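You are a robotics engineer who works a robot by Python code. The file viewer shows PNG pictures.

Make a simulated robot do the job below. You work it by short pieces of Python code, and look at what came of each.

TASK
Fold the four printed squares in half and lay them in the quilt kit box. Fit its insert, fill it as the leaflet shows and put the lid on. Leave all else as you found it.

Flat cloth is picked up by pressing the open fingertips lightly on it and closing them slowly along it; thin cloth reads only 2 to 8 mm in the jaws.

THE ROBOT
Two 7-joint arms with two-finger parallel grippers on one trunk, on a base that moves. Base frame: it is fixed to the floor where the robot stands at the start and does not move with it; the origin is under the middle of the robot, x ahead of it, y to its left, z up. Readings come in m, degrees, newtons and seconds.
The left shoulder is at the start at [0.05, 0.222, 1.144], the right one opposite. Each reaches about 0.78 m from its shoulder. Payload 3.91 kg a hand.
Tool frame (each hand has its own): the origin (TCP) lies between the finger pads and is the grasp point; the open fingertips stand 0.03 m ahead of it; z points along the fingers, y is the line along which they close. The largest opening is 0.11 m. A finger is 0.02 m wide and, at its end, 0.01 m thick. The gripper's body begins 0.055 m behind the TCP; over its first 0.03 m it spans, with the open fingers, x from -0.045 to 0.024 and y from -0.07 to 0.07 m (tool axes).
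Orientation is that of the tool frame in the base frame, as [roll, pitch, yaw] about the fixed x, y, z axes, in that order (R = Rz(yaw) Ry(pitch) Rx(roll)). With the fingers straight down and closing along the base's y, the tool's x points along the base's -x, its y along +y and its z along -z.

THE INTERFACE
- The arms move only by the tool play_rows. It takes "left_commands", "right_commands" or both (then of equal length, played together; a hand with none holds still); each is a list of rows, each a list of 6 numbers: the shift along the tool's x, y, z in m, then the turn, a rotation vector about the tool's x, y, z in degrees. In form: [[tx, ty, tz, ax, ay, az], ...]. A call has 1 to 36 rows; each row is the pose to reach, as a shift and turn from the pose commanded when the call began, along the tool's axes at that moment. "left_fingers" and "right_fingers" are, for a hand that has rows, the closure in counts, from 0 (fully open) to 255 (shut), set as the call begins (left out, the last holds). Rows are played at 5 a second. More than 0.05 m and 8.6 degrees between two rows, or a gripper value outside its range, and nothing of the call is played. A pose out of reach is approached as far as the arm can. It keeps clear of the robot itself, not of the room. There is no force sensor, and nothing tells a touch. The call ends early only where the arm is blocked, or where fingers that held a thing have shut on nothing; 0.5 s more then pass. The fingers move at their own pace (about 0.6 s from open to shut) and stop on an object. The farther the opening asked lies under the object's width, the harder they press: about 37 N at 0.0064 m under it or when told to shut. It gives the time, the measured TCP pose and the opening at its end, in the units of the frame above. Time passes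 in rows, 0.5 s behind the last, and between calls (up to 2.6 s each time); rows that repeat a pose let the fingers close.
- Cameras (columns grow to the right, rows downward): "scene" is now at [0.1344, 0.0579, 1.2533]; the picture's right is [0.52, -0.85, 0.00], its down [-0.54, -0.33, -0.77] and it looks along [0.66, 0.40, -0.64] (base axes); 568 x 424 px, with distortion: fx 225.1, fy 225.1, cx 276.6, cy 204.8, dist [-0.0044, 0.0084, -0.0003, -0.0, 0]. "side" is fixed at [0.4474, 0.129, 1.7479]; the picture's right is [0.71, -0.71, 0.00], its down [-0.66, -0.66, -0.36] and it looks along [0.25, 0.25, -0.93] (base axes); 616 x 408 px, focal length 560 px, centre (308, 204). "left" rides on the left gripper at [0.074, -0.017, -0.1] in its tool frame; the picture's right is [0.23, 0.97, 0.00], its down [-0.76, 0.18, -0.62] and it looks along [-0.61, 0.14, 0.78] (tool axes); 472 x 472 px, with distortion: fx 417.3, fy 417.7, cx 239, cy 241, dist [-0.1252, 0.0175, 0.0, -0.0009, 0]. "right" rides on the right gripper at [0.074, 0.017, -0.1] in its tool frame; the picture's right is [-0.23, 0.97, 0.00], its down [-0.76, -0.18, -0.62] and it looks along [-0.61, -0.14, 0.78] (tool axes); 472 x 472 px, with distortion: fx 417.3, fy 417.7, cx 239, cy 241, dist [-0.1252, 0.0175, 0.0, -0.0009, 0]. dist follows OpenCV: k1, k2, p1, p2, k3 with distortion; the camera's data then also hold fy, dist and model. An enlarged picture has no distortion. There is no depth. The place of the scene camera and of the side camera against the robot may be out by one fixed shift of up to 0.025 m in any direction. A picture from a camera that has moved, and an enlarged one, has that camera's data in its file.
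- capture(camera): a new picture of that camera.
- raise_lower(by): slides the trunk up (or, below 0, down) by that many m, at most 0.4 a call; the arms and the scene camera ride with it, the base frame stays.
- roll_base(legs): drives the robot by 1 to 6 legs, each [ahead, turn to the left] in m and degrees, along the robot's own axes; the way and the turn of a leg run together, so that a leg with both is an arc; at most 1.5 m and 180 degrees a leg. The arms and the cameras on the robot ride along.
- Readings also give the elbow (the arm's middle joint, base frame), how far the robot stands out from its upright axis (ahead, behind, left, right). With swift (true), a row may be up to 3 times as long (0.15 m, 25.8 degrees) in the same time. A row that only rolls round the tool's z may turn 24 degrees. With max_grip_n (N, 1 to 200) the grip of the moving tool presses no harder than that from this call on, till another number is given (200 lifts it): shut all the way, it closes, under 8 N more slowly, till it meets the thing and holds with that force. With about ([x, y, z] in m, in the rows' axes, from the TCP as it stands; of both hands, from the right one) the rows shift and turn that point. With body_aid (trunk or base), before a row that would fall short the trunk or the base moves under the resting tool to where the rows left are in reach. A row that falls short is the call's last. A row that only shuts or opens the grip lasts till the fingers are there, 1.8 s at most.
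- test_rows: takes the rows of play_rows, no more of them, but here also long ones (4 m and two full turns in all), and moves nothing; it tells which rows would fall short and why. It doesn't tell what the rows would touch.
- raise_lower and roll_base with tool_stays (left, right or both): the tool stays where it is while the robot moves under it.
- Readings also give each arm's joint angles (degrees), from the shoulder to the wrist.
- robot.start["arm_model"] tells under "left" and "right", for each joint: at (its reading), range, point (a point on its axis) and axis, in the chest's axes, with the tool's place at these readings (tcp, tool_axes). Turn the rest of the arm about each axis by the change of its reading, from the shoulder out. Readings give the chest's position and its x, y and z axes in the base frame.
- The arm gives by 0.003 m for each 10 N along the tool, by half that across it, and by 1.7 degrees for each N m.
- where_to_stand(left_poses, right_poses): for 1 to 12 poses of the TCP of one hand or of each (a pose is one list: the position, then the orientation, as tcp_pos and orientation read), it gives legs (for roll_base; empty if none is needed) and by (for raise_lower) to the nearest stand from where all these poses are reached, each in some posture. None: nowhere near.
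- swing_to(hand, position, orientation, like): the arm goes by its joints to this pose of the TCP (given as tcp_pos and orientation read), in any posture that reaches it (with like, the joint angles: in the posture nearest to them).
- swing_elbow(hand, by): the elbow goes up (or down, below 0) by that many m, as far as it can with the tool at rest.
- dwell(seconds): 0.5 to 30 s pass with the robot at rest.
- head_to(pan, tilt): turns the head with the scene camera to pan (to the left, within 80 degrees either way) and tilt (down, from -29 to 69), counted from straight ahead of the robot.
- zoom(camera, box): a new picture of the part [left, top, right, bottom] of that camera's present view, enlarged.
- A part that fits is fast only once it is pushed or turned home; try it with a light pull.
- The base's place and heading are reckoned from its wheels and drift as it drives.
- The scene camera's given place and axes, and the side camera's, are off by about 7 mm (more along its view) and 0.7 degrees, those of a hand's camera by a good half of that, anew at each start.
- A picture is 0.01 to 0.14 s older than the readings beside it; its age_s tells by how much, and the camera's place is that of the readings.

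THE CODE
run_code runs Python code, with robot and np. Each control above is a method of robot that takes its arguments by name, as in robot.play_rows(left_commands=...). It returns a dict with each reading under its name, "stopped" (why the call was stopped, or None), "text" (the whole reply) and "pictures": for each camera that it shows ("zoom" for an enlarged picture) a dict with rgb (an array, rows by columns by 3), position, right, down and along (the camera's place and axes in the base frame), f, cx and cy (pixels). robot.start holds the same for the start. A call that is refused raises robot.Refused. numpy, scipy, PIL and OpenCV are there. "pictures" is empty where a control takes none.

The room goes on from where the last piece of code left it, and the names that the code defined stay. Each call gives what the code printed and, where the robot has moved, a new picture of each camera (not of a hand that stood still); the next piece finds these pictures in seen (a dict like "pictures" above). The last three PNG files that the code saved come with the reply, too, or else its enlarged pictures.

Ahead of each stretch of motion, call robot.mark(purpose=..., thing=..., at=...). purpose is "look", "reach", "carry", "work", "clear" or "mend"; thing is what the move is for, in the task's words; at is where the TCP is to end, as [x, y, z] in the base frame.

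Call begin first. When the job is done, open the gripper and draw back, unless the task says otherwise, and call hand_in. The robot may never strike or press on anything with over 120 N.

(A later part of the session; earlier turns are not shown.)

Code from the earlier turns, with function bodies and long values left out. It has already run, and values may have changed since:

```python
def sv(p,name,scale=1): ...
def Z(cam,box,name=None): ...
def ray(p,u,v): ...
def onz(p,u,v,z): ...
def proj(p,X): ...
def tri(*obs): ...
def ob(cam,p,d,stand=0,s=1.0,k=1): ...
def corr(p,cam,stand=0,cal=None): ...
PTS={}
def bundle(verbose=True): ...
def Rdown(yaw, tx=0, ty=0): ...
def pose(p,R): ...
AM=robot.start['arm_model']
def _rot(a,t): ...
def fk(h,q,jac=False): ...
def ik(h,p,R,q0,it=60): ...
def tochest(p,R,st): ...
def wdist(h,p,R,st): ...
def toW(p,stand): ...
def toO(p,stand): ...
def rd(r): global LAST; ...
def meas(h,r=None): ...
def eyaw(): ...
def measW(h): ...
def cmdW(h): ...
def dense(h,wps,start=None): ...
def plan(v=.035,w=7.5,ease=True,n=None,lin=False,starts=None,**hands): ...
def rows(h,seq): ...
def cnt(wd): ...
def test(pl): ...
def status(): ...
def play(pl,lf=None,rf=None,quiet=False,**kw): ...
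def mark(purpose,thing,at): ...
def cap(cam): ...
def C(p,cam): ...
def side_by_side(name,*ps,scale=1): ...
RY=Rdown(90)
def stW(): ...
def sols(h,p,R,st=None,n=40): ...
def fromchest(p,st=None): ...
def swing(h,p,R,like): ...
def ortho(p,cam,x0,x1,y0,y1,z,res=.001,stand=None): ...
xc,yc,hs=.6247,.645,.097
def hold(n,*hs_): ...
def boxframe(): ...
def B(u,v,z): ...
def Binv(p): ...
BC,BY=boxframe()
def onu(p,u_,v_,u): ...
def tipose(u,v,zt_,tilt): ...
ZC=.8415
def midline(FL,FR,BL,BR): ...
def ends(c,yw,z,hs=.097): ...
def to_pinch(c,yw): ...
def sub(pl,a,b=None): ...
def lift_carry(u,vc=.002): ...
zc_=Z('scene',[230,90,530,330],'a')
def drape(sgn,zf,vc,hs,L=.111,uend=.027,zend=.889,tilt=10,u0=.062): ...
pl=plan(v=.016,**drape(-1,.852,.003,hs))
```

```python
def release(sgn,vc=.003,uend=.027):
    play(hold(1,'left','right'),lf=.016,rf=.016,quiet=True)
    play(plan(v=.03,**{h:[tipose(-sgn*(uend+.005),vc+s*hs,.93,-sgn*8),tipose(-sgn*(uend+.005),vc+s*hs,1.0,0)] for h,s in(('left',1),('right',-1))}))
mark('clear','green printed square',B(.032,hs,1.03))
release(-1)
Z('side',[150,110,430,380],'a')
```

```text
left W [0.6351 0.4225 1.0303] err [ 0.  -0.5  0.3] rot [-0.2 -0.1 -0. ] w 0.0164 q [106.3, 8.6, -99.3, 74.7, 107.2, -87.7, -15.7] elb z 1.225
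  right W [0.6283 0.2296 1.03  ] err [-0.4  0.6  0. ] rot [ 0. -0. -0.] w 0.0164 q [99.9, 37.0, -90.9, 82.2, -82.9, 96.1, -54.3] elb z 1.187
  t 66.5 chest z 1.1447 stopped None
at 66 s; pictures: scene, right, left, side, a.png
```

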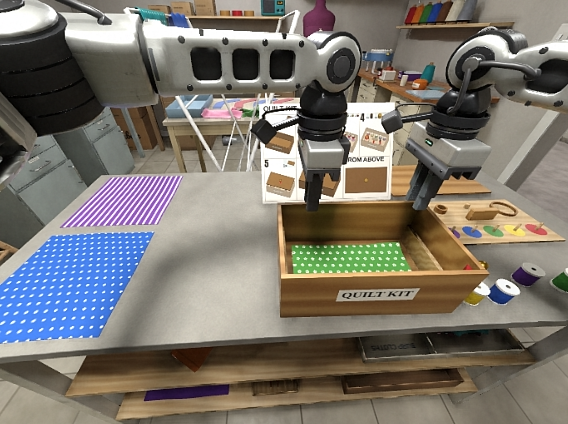

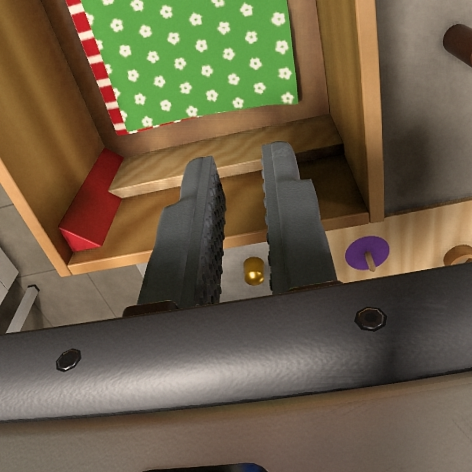

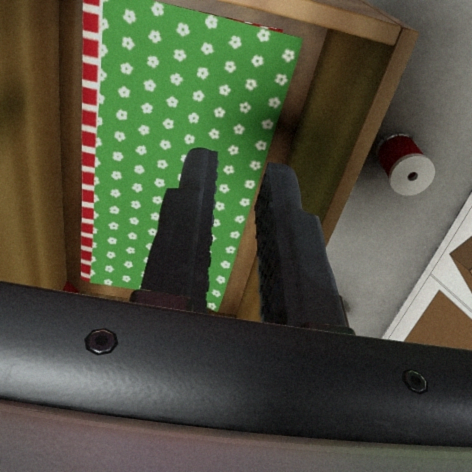

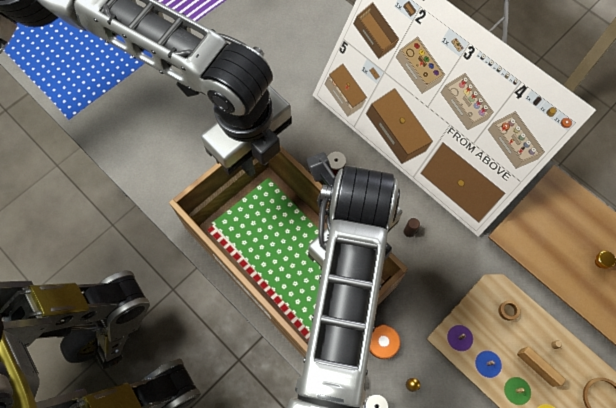

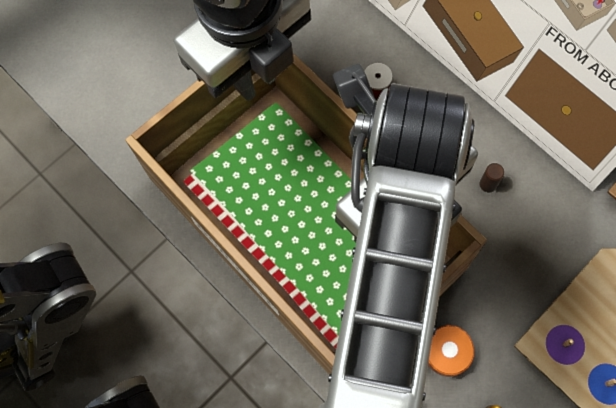

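```python
bx=(PTS['blueFR'][0]+PTS['blueBR'][0])/2;by=(PTS['blueFR'][1]+PTS['blueBR'][1])/2+.028
pl=plan(left=[([.632,.54,1.025],RY),([bx,by-.05,.935],RY),([bx,by,.885],RY)])
pl['left']+=[(np.array([bx,by,z]),RY) for z in(.875,.8697)]
test(pl)
mark('reach','blue printed square',[bx,by,.87])
play(pl,lf=.11)
mark('work','blue printed square',[bx,.55,.87])
play(plan(v=.026,left=[[bx,.548,.8697]]))
zs_=Z('side',[60,20,300,240],'a');zc_=Z('scene',[100,200,290,345],'b')
```

```text
every row is in reach
  left W [0.6238 0.8224 0.8715] err [0.2 0.1 1.8] rot [-0.  -0.   0.1] w 0.11 q [97.2, 76.2, -114.4, 106.4, 86.7, -72.8, -48.0] elb z 1.148
  right W [0.628  0.2291 1.0298] err [-0.7  0.1 -0.2] rot [ 0. -0. -0.] w 0.0164 q [99.8, 37.0, -90.9, 82.1, -82.9, 96.1, -54.3] elb z 1.187
  t 70.1 chest z 1.1447 stopped None
  left W [0.6239 0.5493 0.8715] err [0.3 1.3 1.8] rot [ 0.   0.2 -0. ] w 0.11 q [93.0, 31.0, -109.7, 98.0, 90.1, -71.8, -11.8] elb z 1.152
  right W [0.628  0.2295 1.03  ] err [-0.7  0.5  0. ] rot [ 0. -0. -0.] w 0.0164 q [99.8, 37.0, -90.9, 82.1, -82.9, 96.1, -54.3] elb z 1.187
  t 73.1 chest z 1.145 stopped None
at 73 s; pictures: scene, left, side, a.png, b.png
```

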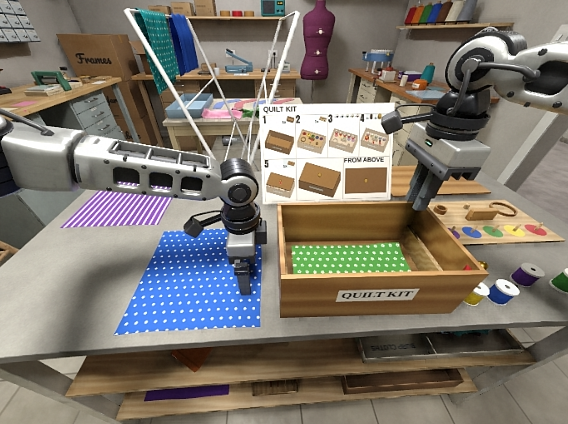

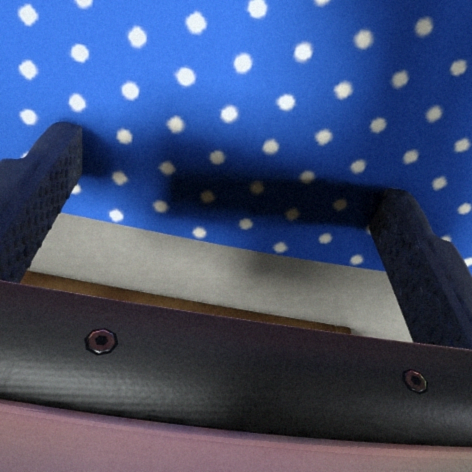

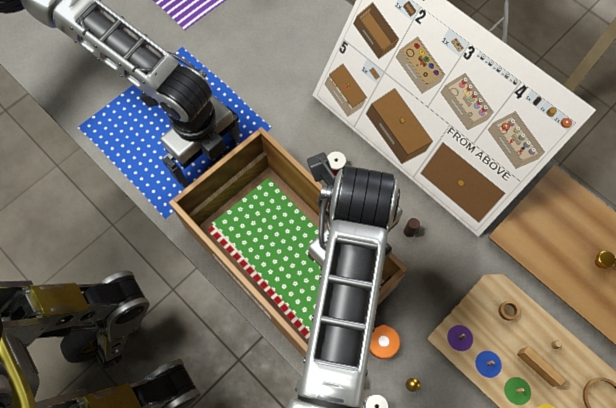

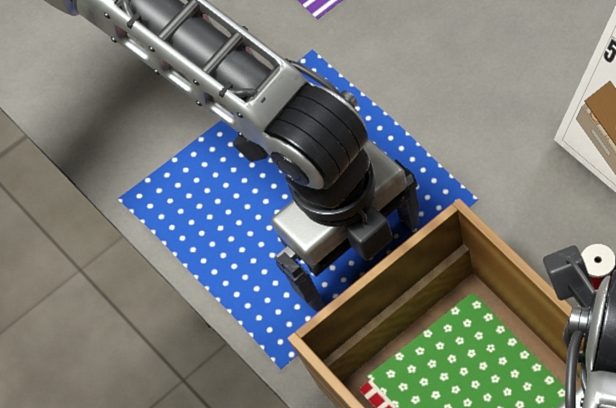

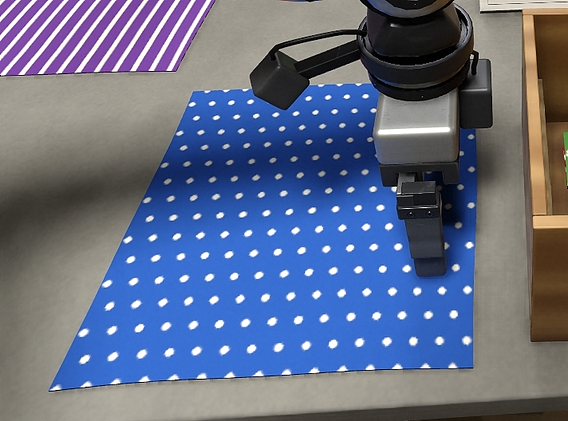

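```python
cs={k:onz(C(zs_,'side'),*uv,ZC) for k,uv in dict(BL=(313,50),BR=(478,201),FR=(281,368),FL=(118,200)).items()}
cc={k:onz(C(zc_,'scene'),*uv,ZC) for k,uv in dict(FL=(49,390),FR=(473,367),BL=(192,91)).items()}
print(cs,cc)
c,yw=midline((cc['FL']+cs['FL'])/2,(cc['FR']+cs['FR'])/2,(cs['BL']+cc['BL'])/2,cs['BR']);print(c,yw)
pl=to_pinch(c,yw);print(len(pl['left']),min(np.linalg.norm(a[0][:2]-b[0][:2]) for a,b in zip(pl['left'],pl['right'])),pl['left'][1][0]);test(pl)
mark('reach','blue printed square',pl['left'][-1][0])
play(sub(pl,0,2),quiet=True)
play(sub(pl,2),lf=.05,rf=.05)
mark('work','blue printed square',pl['left'][-1][0])
play(hold(5,'left','right'),lf=0,rf=0,max_grip_n=25)
Z('scene',[105,210,285,335],'a')
```

```text
{'BL': array([0.7491, 0.7676, 0.8415]), 'BR': array([0.7471, 0.5178, 0.8415]), 'FR': array([0.4984, 0.5217, 0.8415]), 'FL': array([0.4988, 0.7695, 0.8415])} {'FL': array([0.4997, 0.7717, 0.8415]), 'FR': array([0.4978, 0.5216, 0.8415]), 'BL': array([0.7501, 0.7713, 0.8415])}
[0.6235 0.6449 0.8415] -0.41933315830957496
16 0.19400000000000003 [0.6237 0.5743 0.9103]
every row is in reach
  left W [0.624  0.7417 0.8715] err [-0.2 -0.2  2.5] rot [-0.1  0.1 -0. ] w 0.0504 q [96.1, 64.6, -113.8, 109.1, 86.4, -72.0, -34.1] elb z 1.152
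  right W [0.6227 0.5483 0.8715] err [-0.1  0.4  2.5] rot [-0.1 -0.   0.3] w 0.0502 q [84.2, -10.6, -99.5, 61.5, -91.0, 79.9, -28.5] elb z 1.112
  t 77.0 chest z 1.1442 stopped None
  left W [0.6243 0.7413 0.8715] err [ 0.1 -0.6  2.5] rot [-0.2 -0.1 -0.1] w 0.0023 q [96.0, 64.7, -113.5, 109.2, 86.3, -71.9, -33.9] elb z 1.151
  right W [0.6224 0.5484 0.8714] err [-0.4  0.5  2.4] rot [-0.1  0.1 -0. ] w 0.0023 q [84.2, -10.4, -99.4, 61.7, -91.0, 79.8, -28.7] elb z 1.112
  t 80.0 chest z 1.144 stopped None
at 80 s; pictures: scene, right, left, side, a.png
```

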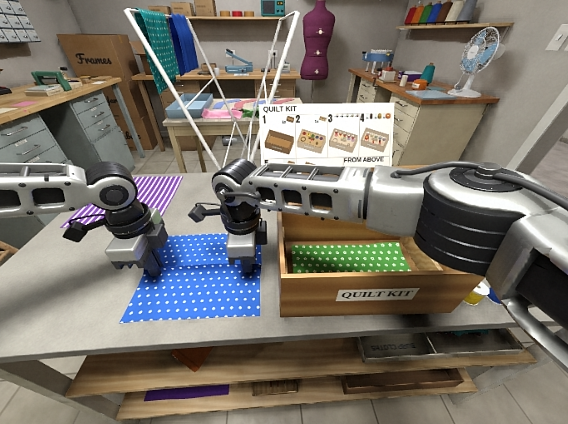

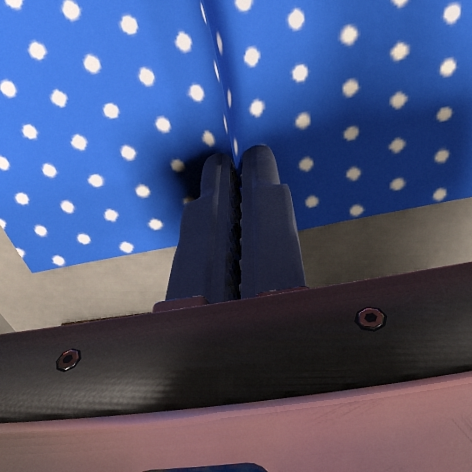

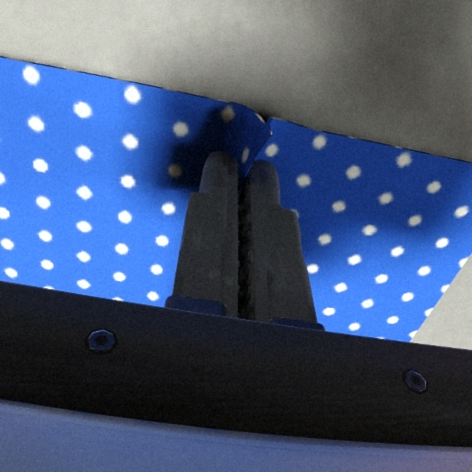

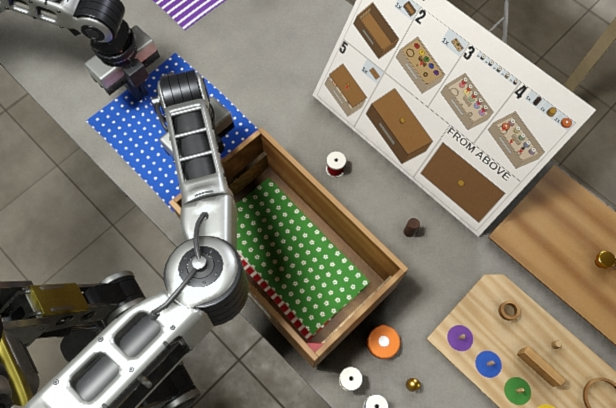

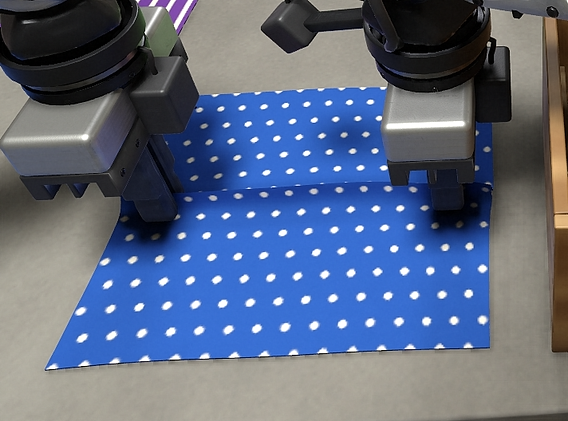

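```python
print([Binv(onz(C(seen['side'],'side'),*uv,.854)) for uv in[(270,178),(368,283)]])
pl=lift_carry(.055,.003);test(pl)
mark('carry','blue printed square',pl['left'][-1][0])
play(pl)
zc_=Z('scene',[230,90,500,330],'a')
```

```text
[array([0.0697, 0.1229, 0.854 ]), array([ 0.0612, -0.1235,  0.854 ])]
every row is in reach
  left W [0.6577 0.4223 1.1046] err [-0.4  0.1 -0.4] rot [-0.2  0.1 -0.1] w 0.0023 q [113.0, 4.6, -98.1, 61.3, 112.8, -95.8, -23.8] elb z 1.258
  right W [0.6509 0.2281 1.1048] err [-0.8 -0.2 -0.2] rot [-0.1  0.1 -0.1] w 0.0023 q [107.2, 30.2, -89.8, 68.4, -79.1, 103.5, -60.4] elb z 1.223
  t 85.2 chest z 1.1442 stopped None
at 86 s; pictures: scene, right, left, side, a.png
```

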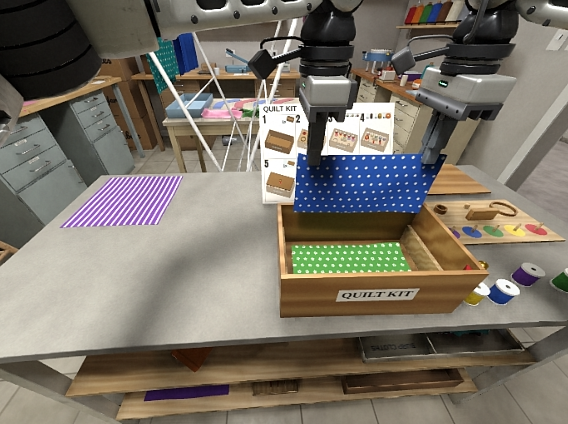

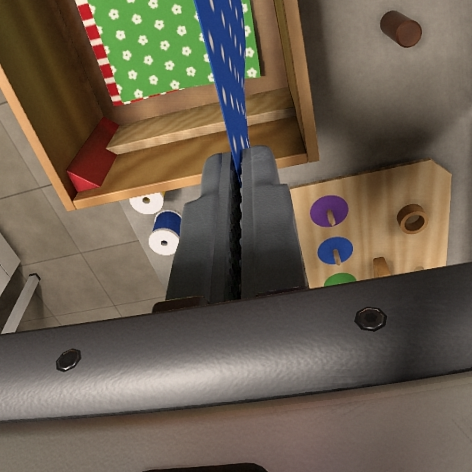

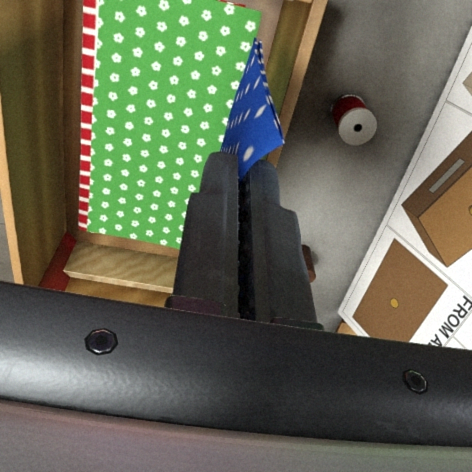

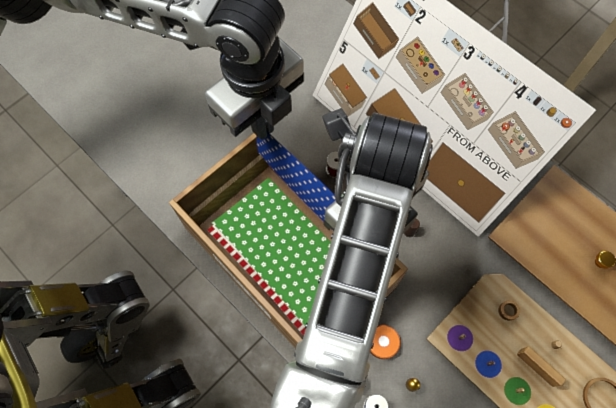

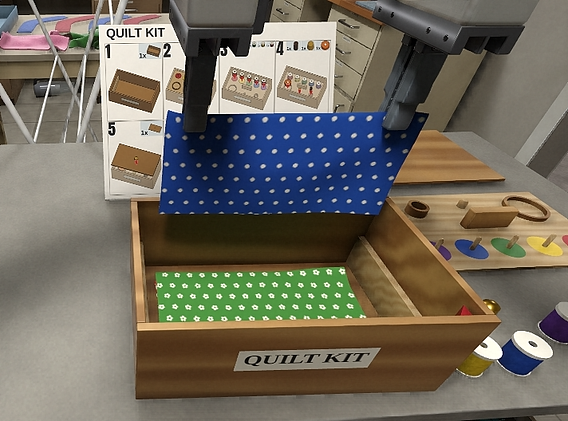

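```python
pl=plan(v=.016,**drape(1,.855,.003,hs,u0=.057,uend=.033));test(pl)
mark('carry','blue printed square',pl['left'][-1][0])
play(pl)
sv(cap('right'),'b')
mark('clear','blue printed square',B(-.038,hs,1.03))
release(1,uend=.033)
Z('side',[150,110,430,380],'a')
```

```text
every row is in reach
  left W [0.5649 0.4253 0.9187] err [0.  0.1 0.2] rot [ 0.3 -0.2 -0. ] w 0.0023 q [103.8, 8.3, -111.9, 99.4, 90.8, -69.8, 9.9] elb z 1.207
  right W [0.558  0.2319 0.9186] err [-0.5  0.6  0.1] rot [ 0.3  0.  -0.1] w 0.0023 q [91.2, 52.7, -98.9, 111.7, -99.8, 76.0, -39.5] elb z 1.145
  t 89.4 chest z 1.1438 stopped None
  left W [0.5653 0.4252 1.0305] err [ 0.2 -0.   0.5] rot [-0.  -0.1 -0. ] w 0.0164 q [110.5, 11.1, -100.2, 91.4, 110.0, -83.7, -2.8] elb z 1.245
  right W [0.5581 0.2313 1.0298] err [-0.6 -0.  -0.2] rot [ 0.   0.1 -0.1] w 0.0164 q [101.9, 47.9, -91.4, 102.2, -80.5, 95.5, -45.4] elb z 1.188
  t 91.7 chest z 1.1444 stopped None
at 92 s; pictures: scene, right, left, side, b.png, a.png
```

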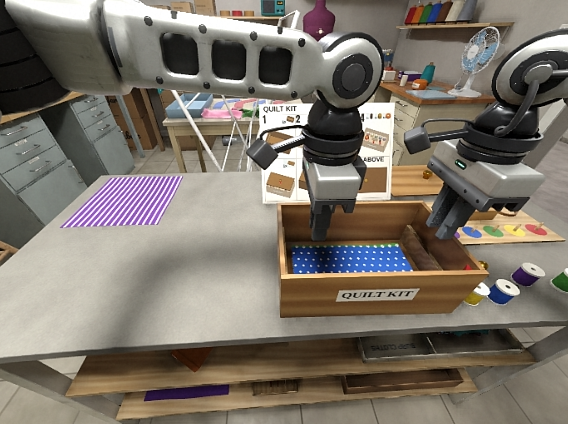

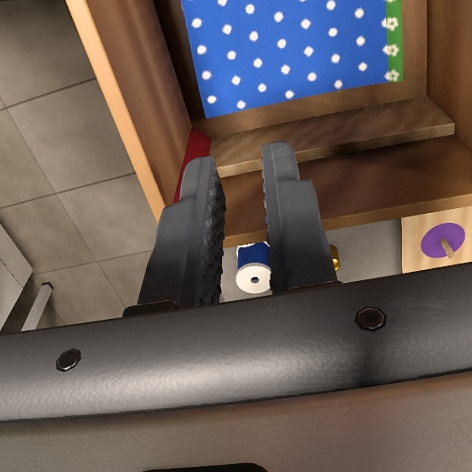

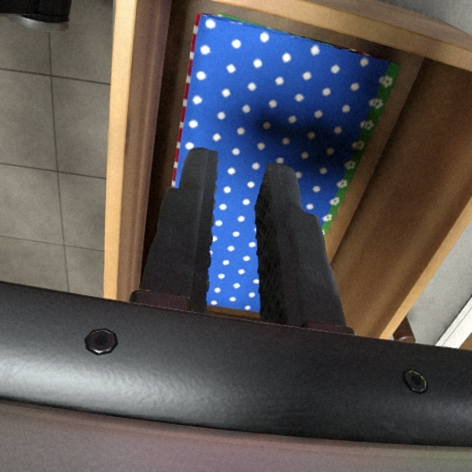

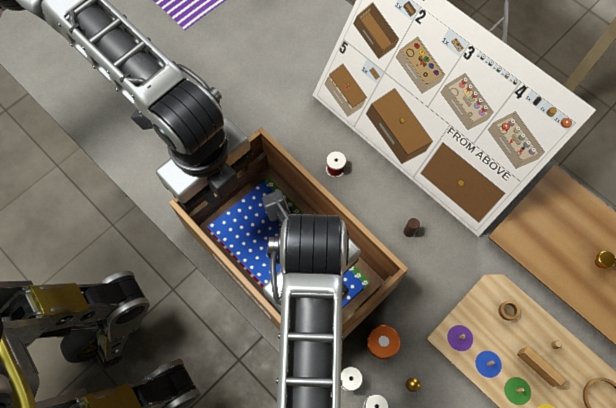

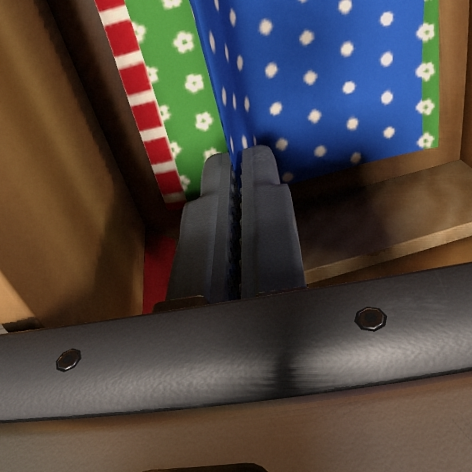

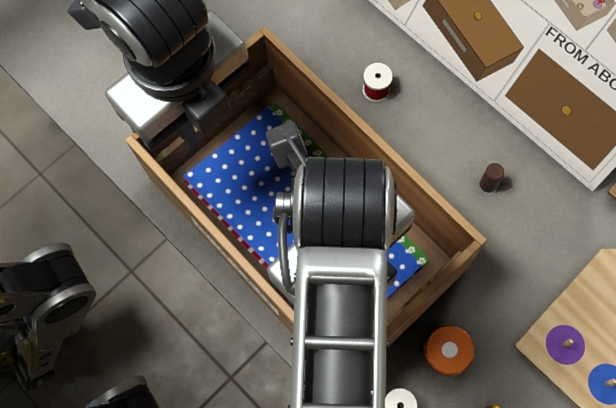

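```python
pc=PTS['purFR'][:2]+.035;R45=Rdown(45);pe=np.array([.535,.578])
plA=plan(left=[([.62,.55,1.025],Rdown(78)),([pc[0]-.025,pc[1]-.035,.93],R45),([*pc,.885],R45)])
plA['left']+=[(np.array([*pc,z]),R45) for z in(.875,.8697)]
plB=plan(v=.026,left=[[*pe,.8697]],starts={'left':plA['left'][-1]})
test({'left':plA['left']+plB['left']})
test(plan(right=[([.6,.45,1.03],RY),[.625,.572,.99],[.625,.572,.869],[.625,.572,1.06],[.62,.54,1.11]],left=[([.62,.77,1.0],RY),[.625,.766,.95],[.625,.766,.869],[.625,.766,1.06],[.62,.734,1.11]]))
```

```text
every row is in reach
every row is in reach
at 92 s; pictures: scene, side
```

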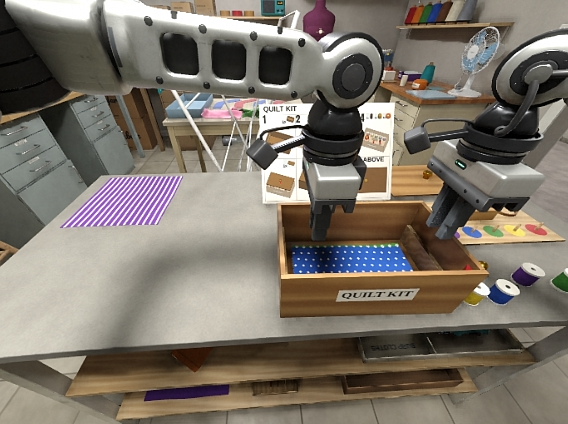

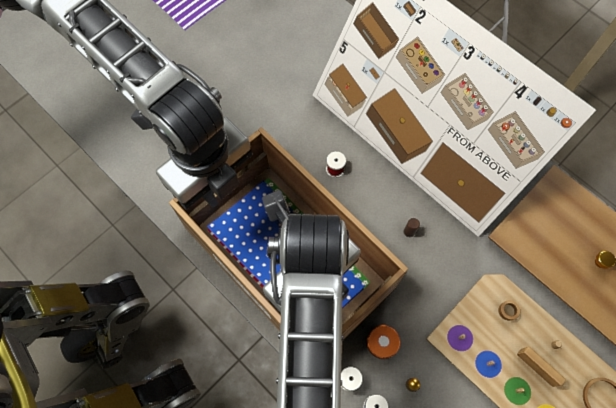

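```python
mark('reach','purple printed square',[*pc,.87])
play(plA,lf=.05)
mark('work','purple printed square',[*pe,.87])
play(plan(v=.024,left=[[*(pc+(pe-pc)*.45),.8697]]))
```

```text
left W [0.8124 0.8311 0.8716] err [ 0.1 -0.4  1.9] rot [ 0.  -0.   0.1] w 0.0502 q [85.2, 40.4, -102.3, 38.7, 99.9, -77.6, -125.8] elb z 1.12
  right W [0.5578 0.2314 1.0301] err [-0.9  0.1  0.1] rot [-0.1  0.1 -0.1] w 0.0164 q [102.0, 47.9, -91.4, 102.2, -80.6, 95.5, -45.3] elb z 1.188
  t 95.9 chest z 1.1443 stopped None
  left W [0.6891 0.7182 0.8717] err [1.6 0.8 2. ] rot [-0.   0.3  0.1] w 0.0502 q [93.5, 53.2, -110.6, 92.2, 91.2, -72.3, -84.9] elb z 1.149
  right W [0.5579 0.2315 1.0301] err [-0.8  0.2  0.1] rot [-0.1  0.1 -0.1] w 0.0164 q [102.0, 47.9, -91.4, 102.2, -80.6, 95.6, -45.3] elb z 1.188
  t 98.1 chest z 1.1442 stopped None
at 98 s; pictures: scene, left, side
```

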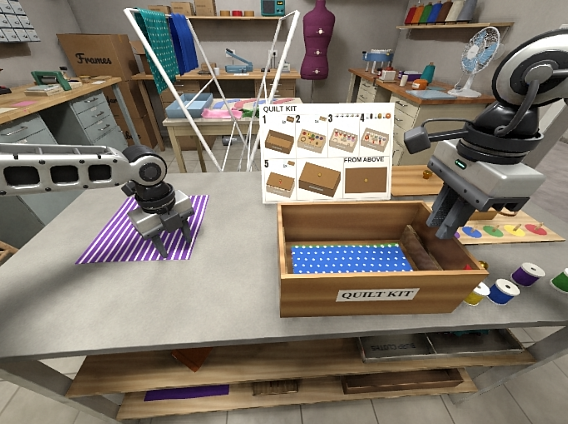

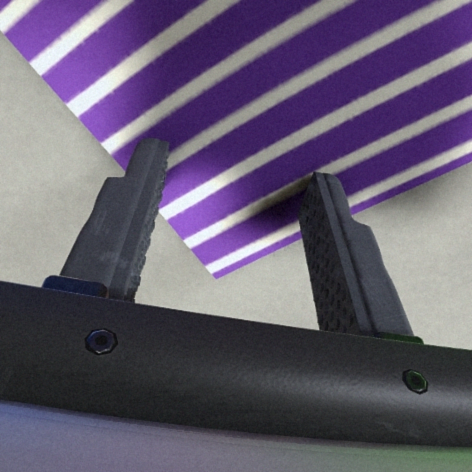

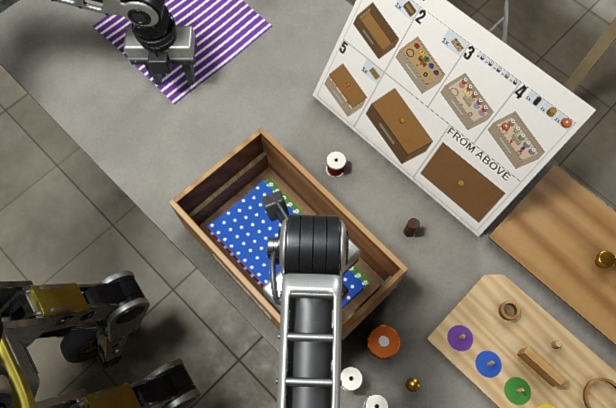

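```python
play(plan(v=.024,left=[[*pe,.8697]]))
zs_=Z('side',[60,20,300,240],'a');zc_=Z('scene',[90,200,280,345],'b')
```

```text
left W [0.5367 0.5779 0.8718] err [ 1.7 -0.1  2.1] rot [-0.1  0.3  0.1] w 0.0502 q [92.6, 39.2, -110.5, 120.5, 81.7, -73.0, -41.1] elb z 1.15
  right W [0.5581 0.2317 1.03  ] err [-0.6  0.4  0. ] rot [-0.1  0.  -0.1] w 0.0164 q [101.8, 48.0, -91.4, 102.3, -80.7, 95.4, -45.3] elb z 1.189
  t 100.8 chest z 1.1458 stopped None
at 101 s; pictures: scene, left, side, a.png, b.png
```

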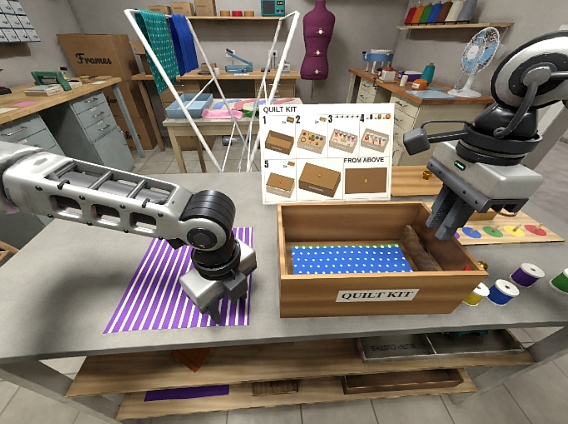

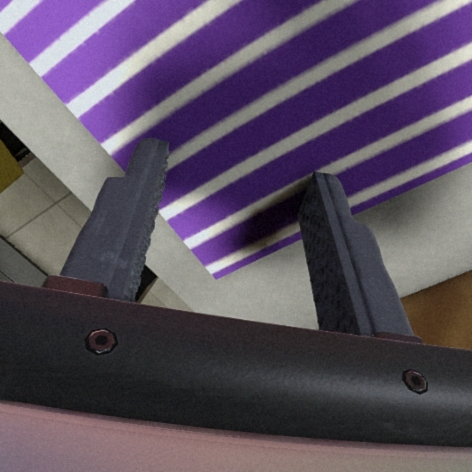

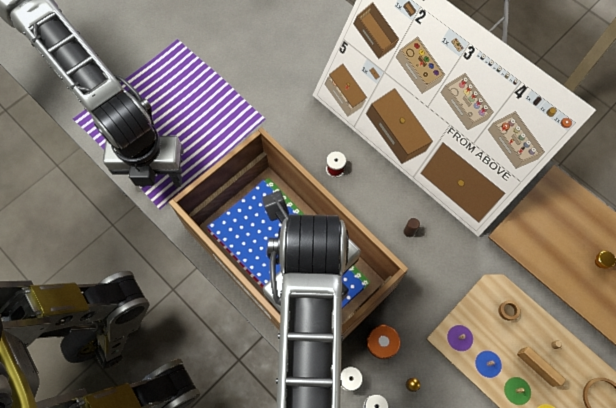

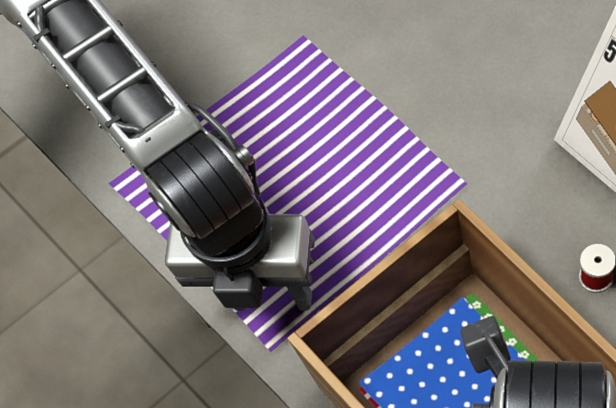

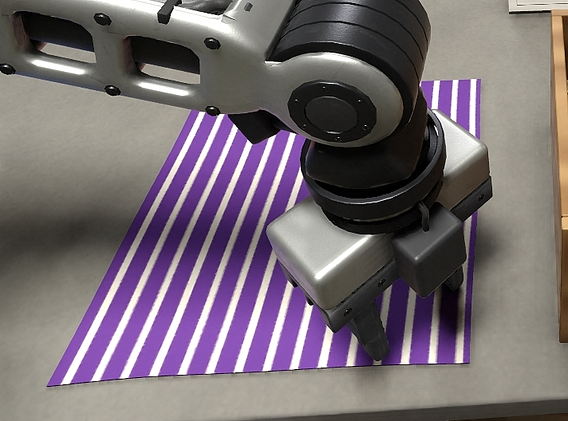

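```python
cs={k:onz(C(zs_,'side'),*uv,ZC) for k,uv in dict(BL=(304,35),BR=(467,184),FR=(272,351),FL=(108,183)).items()}
cc={k:onz(C(zc_,'scene'),*uv,ZC) for k,uv in dict(FL=(46,386),FR=(469,363),BR=(481,79)).items()}
print(cs,cc)
c,yw=midline((cc['FL']+cs['FL'])/2,(cc['FR']+cs['FR'])/2,cs['BL'],(cs['BR']+cc['BR'])/2);print(c,yw)
pl=to_pinch(c,yw);print(len(pl['left']),min(np.linalg.norm(a[0][:2]-b[0][:2]) for a,b in zip(pl['left'],pl['right'])),pl['left'][1][0]);test(pl)
mark('reach','purple printed square',pl['left'][-1][0])
play(pl,rf=.05)
mark('work','purple printed square',pl['left'][-1][0])
play(hold(5,'left','right'),lf=0,rf=0,max_grip_n=25)
Z('scene',[95,210,275,335],'a')
```

```text
{'BL': array([0.7548, 0.7886, 0.8415]), 'BR': array([0.7526, 0.5391, 0.8415]), 'FR': array([0.5034, 0.5405, 0.8415]), 'FL': array([0.5034, 0.7918, 0.8415])} {'FL': array([0.5037, 0.7923, 0.8415]), 'FR': array([0.5019, 0.5417, 0.8415]), 'BR': array([0.7528, 0.5398, 0.8415])}
[0.6284 0.6653 0.8415] -0.3434727879393732
17 0.19399999999999995 [0.5469 0.6016 0.9095]
every row is in reach
  left W [0.6289 0.7618 0.8716] err [-0.  -0.5  2.6] rot [-0.1  0.  -0.1] w 0.0502 q [95.0, 67.3, -112.2, 107.7, 86.4, -72.7, -38.0] elb z 1.148
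  right W [0.6274 0.5687 0.8715] err [-0.4  0.4  2.5] rot [-0.2  0.1  0. ] w 0.0502 q [85.2, -15.4, -101.7, 55.4, -88.1, 78.7, -30.2] elb z 1.116
  t 104.4 chest z 1.1439 stopped None
  left W [0.6286 0.7617 0.8715] err [-0.3 -0.6  2.5] rot [-0.3  0.1  0. ] w 0.0023 q [94.9, 67.4, -112.0, 107.9, 86.1, -72.8, -37.9] elb z 1.147
  right W [0.6274 0.5686 0.8714] err [-0.4  0.3  2.4] rot [-0.4  0.1  0.1] w 0.0023 q [85.2, -15.4, -101.7, 55.5, -88.2, 78.6, -30.0] elb z 1.116
  t 107.6 chest z 1.1436 stopped None
at 108 s; pictures: scene, right, left, side, a.png
```

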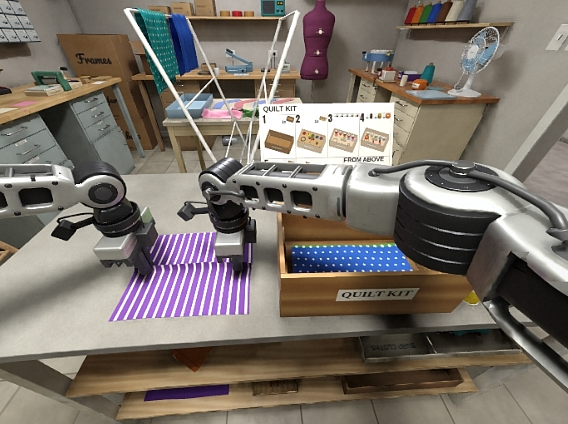

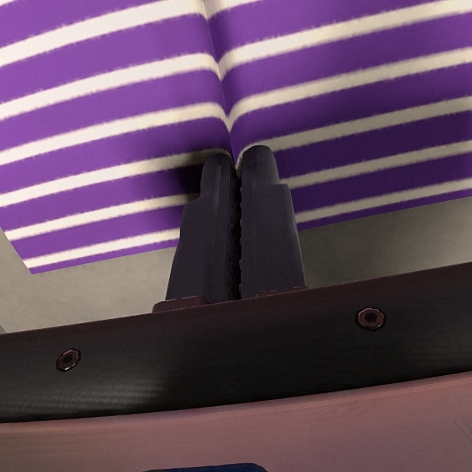

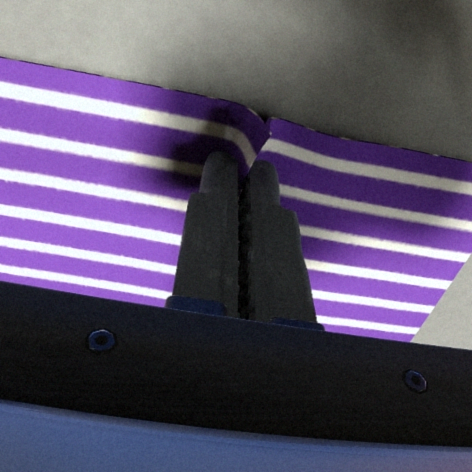

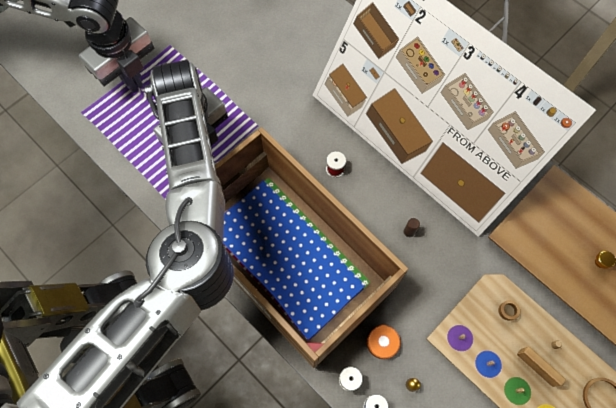

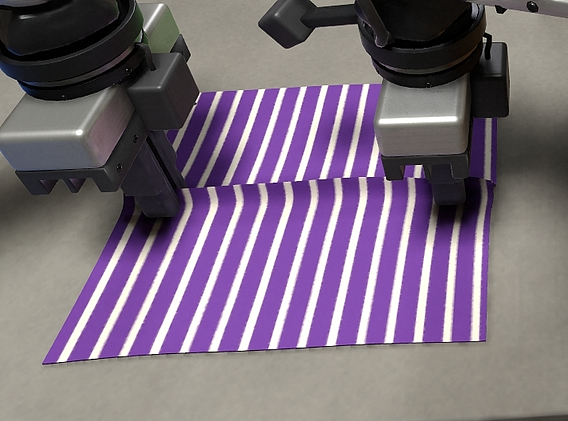

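```python
pl=lift_carry(-.06,.003);test(pl)
mark('carry','purple printed square',pl['left'][-1][0])
play(pl)
zc_=Z('scene',[230,90,530,330],'a')
```

```text
every row is in reach
  left W [0.5431 0.4251 1.1045] err [-0.  -0.9 -0.5] rot [ 0.   0.1 -0. ] w 0.0023 q [117.5, 10.6, -94.2, 90.0, 117.0, -91.2, -1.6] elb z 1.28
  right W [0.5359 0.232  1.1045] err [-0.8 -0.1 -0.5] rot [ 0.3 -0.3 -0. ] w 0.0023 q [110.0, 48.1, -87.3, 101.9, -72.9, 104.6, -43.6] elb z 1.218
  t 112.8 chest z 1.1444 stopped None
at 114 s; pictures: scene, right, left, side, a.png
```

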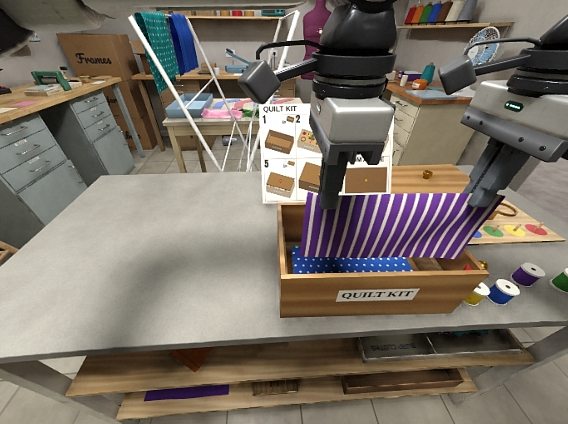

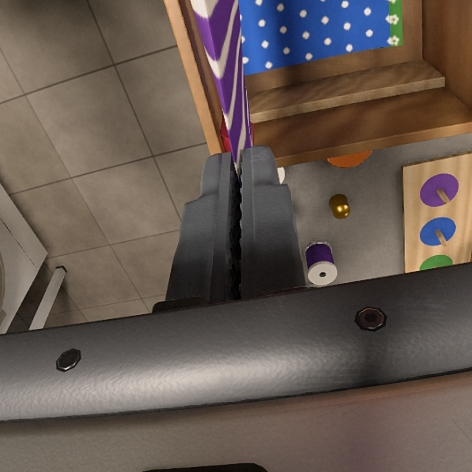

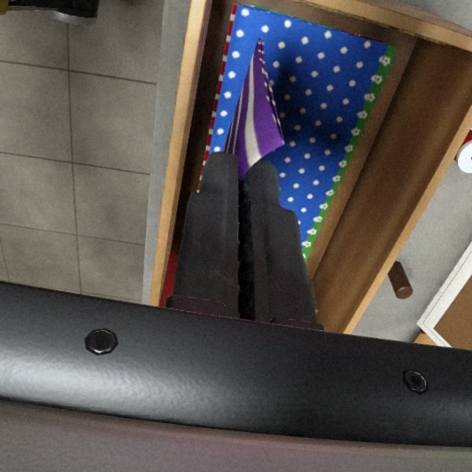

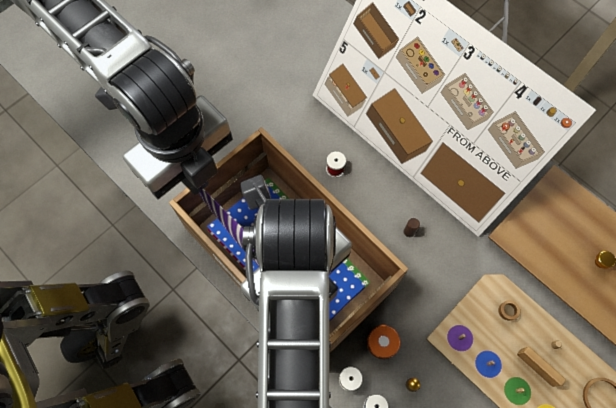

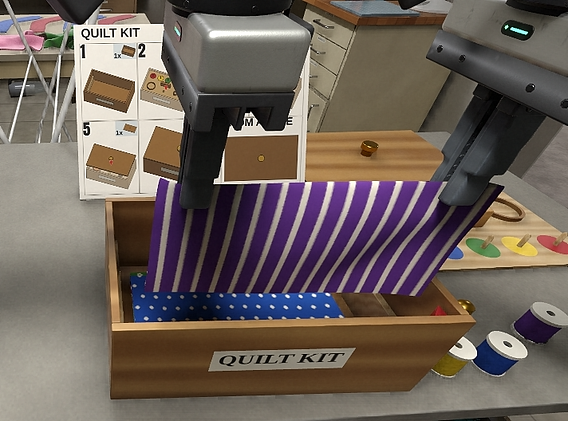

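```python
pl=plan(v=.016,**drape(-1,.858,.003,hs,u0=.062,uend=.029));test(pl)
mark('carry','purple printed square',pl['left'][-1][0])
play(pl)
sv(cap('right'),'b')
mark('clear','purple printed square',B(.034,hs,1.03))
release(-1,uend=.029)
Z('side',[150,110,430,380],'a')
```

```text
every row is in reach
  left W [0.6375 0.4226 0.918 ] err [ 0.2 -0.3 -0.5] rot [-0.2  0.1 -0.1] w 0.0023 q [94.1, 5.6, -104.9, 65.6, 109.0, -82.3, -23.1] elb z 1.159
  right W [0.6308 0.2287 0.9182] err [-0.1 -0.3 -0.3] rot [-0.1  0.2 -0. ] w 0.0023 q [89.7, 31.3, -97.1, 71.7, -82.8, 91.5, -59.8] elb z 1.14
  t 117.1 chest z 1.1433 stopped None
  left W [0.6367 0.4227 1.0301] err [-0.4 -0.2  0.1] rot [ 0.   0.2 -0. ] w 0.0164 q [107.4, 8.1, -101.3, 73.9, 109.0, -86.9, -16.6] elb z 1.23
  right W [0.6302 0.2291 1.0303] err [-0.5  0.1  0.3] rot [-0.1 -0.1 -0. ] w 0.0164 q [100.6, 36.7, -92.1, 81.7, -82.3, 95.4, -54.6] elb z 1.19
  t 119.8 chest z 1.1446 stopped None
at 120 s; pictures: scene, right, left, side, b.png, a.png
```

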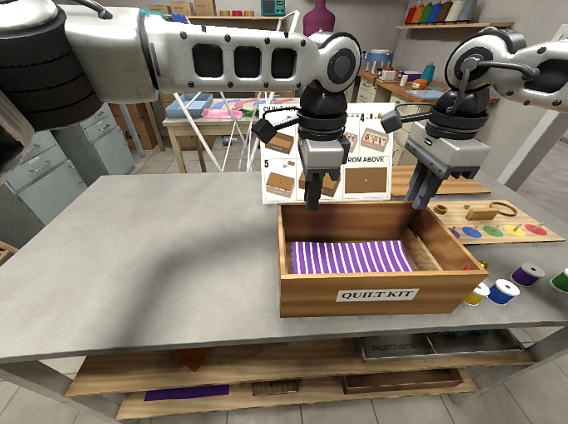

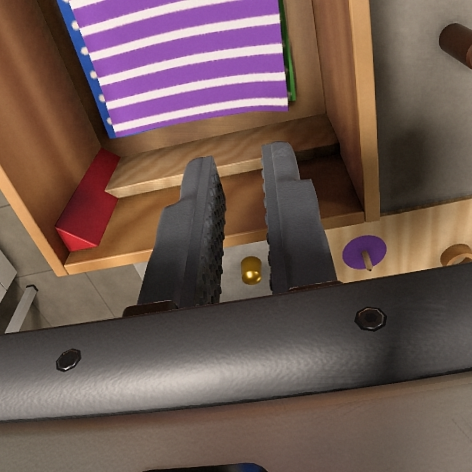

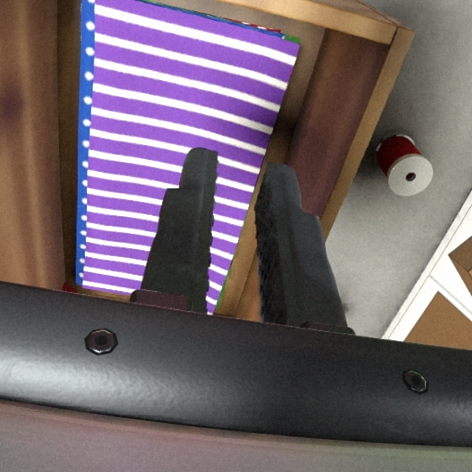

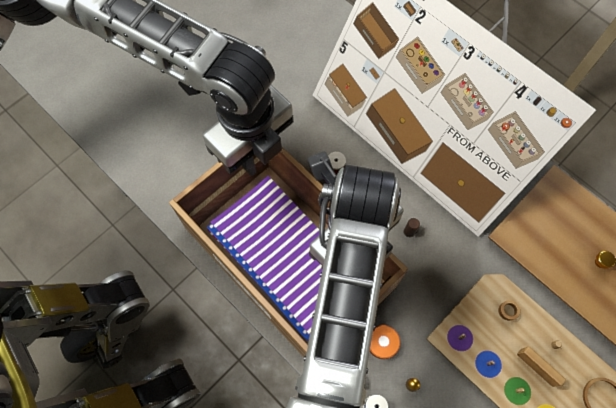

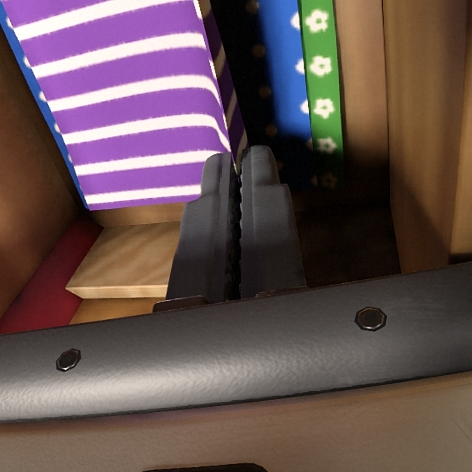

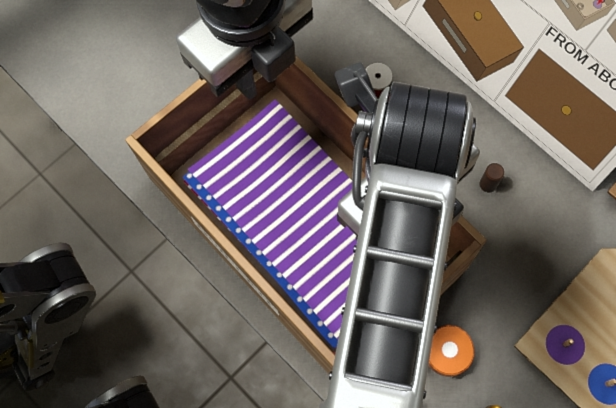

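```python
A5=dict(seen)
za=Z('right',[200,0,340,140],'a');zb=Z('left',[200,0,340,140],'b');zc_=Z('scene',[275,215,435,285],'c')
zsd=Z('side',[150,110,430,380])
print('fold L',Binv(tri((C(A5['left'],'left'),301,46),(C(zsd,'side'),276,99))[0]),'edge L',Binv(onz(C(zsd,'side'),190,173,.862)))
print('R',[Binv(onz(C(A5['right'],'right'),*uv,.862)) for uv in[(115,137),(287,109)]])
```

```text
fold L [0.0684 0.1243 0.8633] edge L [-0.0591  0.1237  0.862 ]
R [array([-0.0651, -0.1203,  0.862 ]), array([ 0.0568, -0.1275,  0.862 ])]
at 120 s; pictures: a.png, b.png, c.png
```

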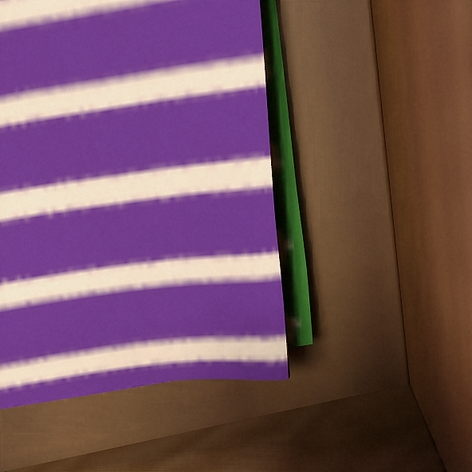

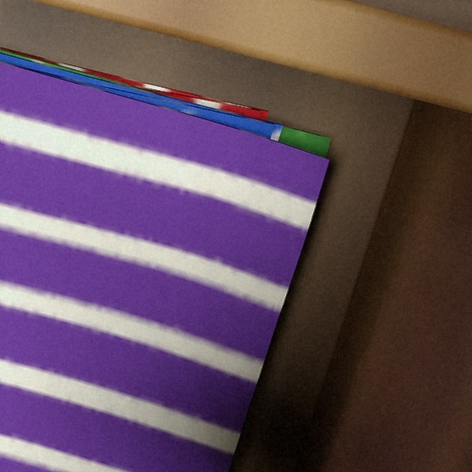

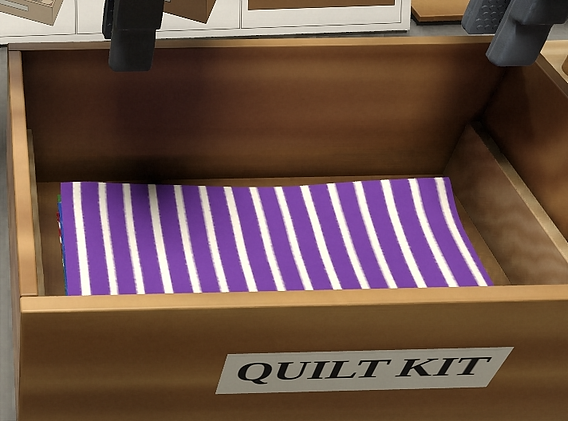

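```python
print({n:PTS[n] for n in('yellow','blue','purple','green','red','tape','needle','knob','iNL','iC1','iC2','lidFL')})
tg={'handle':([.742,-.076,.885],Rdown(90)),'handleUp':([.742,-.076,1.04],Rdown(90)),'boxUp':(B(0,0,1.04),Rdown(-90)),'boxDn':(B(0,0,.94),Rdown(-90)),
 'green':([.539,-.083,.893],Rdown(180)),'yellow':([.525,.119,.893],Rdown(90)),'red':([.77,.38,.893],Rdown(180)),'redUp':([.77,.38,1.02],Rdown(180)),
 'pegRed':(B(.053,.106,.955),Rdown(178)),'pegRedUp':(B(.053,.106,1.02),Rdown(178)),'pegPur':(B(.053,-.106,.955),Rdown(178)),'needle':([.775,.21,.895],Rdown(180)),'tapeR':(B(-.04,.1,.94),Rdown(178)),
 'knob':([.945-.008,-.045,.885],Rdown(180,0,-25))}
print(tg['knob'][1].apply([0,0,1]))
def best(h,p,R,st):
    pc,Rc=tochest(p,R,st);rg=AM[h]['rg'];b=None
    for q0 in([95,30,-90,80,-85,90,-60],[95,70,-95,110,-85,85,60],[95,10,-95,60,-85,85,-140],[95,50,-95,90,-85,85,140]):
        q,e,el=ik(h,pc,Rc,q0)
        if e<1e-3:
            mg=np.min(np.minimum(q-rg[:,0],rg[:,1]-q))
            if b is None or mg>b[1]: b=(q,mg,el)
    return b
for y,hd in[(.2,25),(.2,35),(.25,25),(.25,35),(.15,35),(.2,45)]:
    st=(.165,y,hd,1.144);o={}
    for k,(p,R) in tg.items():
        b=best('right',p,R,st);o[k]=None if b is None else (int(b[1]),int(b[0][3]),int(b[0][6]))
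    print(y,hd,o)
```

```text
{'yellow': array([0.5281, 0.1174, 0.8777]), 'blue': array([0.5264, 0.0644, 0.8777]), 'purple': array([ 0.5597, -0.0202,  0.8777]), 'green': array([ 0.5438, -0.0883,  0.8777]), 'red': array([0.77  , 0.3795, 0.8777]), 'tape': array([0.6063, 0.1181, 0.8581]), 'needle': array([0.7751, 0.2103, 0.8817]), 'knob': array([ 0.9523, -0.0477,  0.8726]), 'iNL': array([0.6599, 0.0729, 0.8413]), 'iC1': array([0.8053, 0.0727, 0.8413]), 'iC2': array([0.8276, 0.0499, 0.8413]), 'lidFL': array([0.859 , 0.1102, 0.8509])}
[ 0.4226  0.     -0.9063]
0.2 25 {'handle': (38, 86, -57), 'handleUp': (12, 85, -57), 'boxUp': (2, 92, 169), 'boxDn': (2, 95, 169), 'green': (9, 134, -132), 'yellow': (6, 137, 6), 'red': None, 'redUp': None, 'pegRed': (25, 54, -101), 'pegRedUp': (22, 52, -102), 'pegPur': (29, 102, -96), 'needle': (35, 66, -123), 'tapeR': (28, 77, -81), 'knob': (9, 40, -162)}
0.2 35 {'handle': (38, 92, -58), 'handleUp': (7, 92, -58), 'boxUp': (2, 103, 169), 'boxDn': (2, 105, -169), 'green': (6, 137, -138), 'yellow': None, 'red': (34, 47, -118), 'redUp': (21, 46, -118), 'pegRed': (29, 71, -92), 'pegRedUp': (22, 69, -93), 'pegPur': (28, 112, -92), 'needle': (36, 79, -118), 'tapeR': (32, 89, -73), 'knob': (14, 54, -157)}
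0.25 25 {'handle': (38, 82, -65), 'handleUp': (11, 81, -65), 'boxUp': (2, 102, 169), 'boxDn': (2, 104, 169), 'green': (14, 129, -144), 'yellow': (3, 140, -2), 'red': (33, 40, -125), 'redUp': (20, 40, -125), 'pegRed': (29, 70, -97), 'pegRedUp': (22, 68, -97), 'pegPur': (29, 108, -99), 'needle': (35, 72, -126), 'tapeR': (32, 90, -77), 'knob': None}
0.25 35 {'handle': (38, 88, -67), 'handleUp': (6, 87, -67), 'boxUp': (2, 112, -170), 'boxDn': None, 'green': (8, 130, -151), 'yellow': None, 'red': (35, 61, -115), 'redUp': (21, 61, -115), 'pegRed': (29, 83, -89), 'pegRedUp': (23, 82, -90), 'pegPur': (26, 117, -97), 'needle': (36, 84, -121), 'tapeR': (32, 101, -71), 'knob': (4, 49, -167)}
0.15 35 {'handle': (37, 96, -50), 'handleUp': (8, 95, -50), 'boxUp': (2, 93, 169), 'boxDn': (2, 95, -170), 'green': (2, 141, -126), 'yellow': (3, 140, 16), 'red': (17, 19, -128), 'redUp': (16, 18, -129), 'pegRed': (28, 54, -97), 'pegRedUp': (22, 52, -98), 'pegPur': (29, 105, -89), 'needle': (35, 73, -116), 'tapeR': (31, 75, -77), 'knob': (22, 57, -149)}
0.2 45 {'handle': (33, 96, -61), 'handleUp': (3, 95, -61), 'boxUp': (6, 113, -165), 'boxDn': (6, 115, -165), 'green': (2, 137, 169), 'yellow': None, 'red': (35, 65, -110), 'redUp': (21, 65, -110), 'pegRed': (29, 84, -85), 'pegRedUp': (22, 83, -86), 'pegPur': (22, 121, -90), 'needle': (36, 90, -115), 'tapeR': (32, 100, -67), 'knob': (14, 62, -157)}
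at 120 s; pictures: none, as the robot has not moved
```

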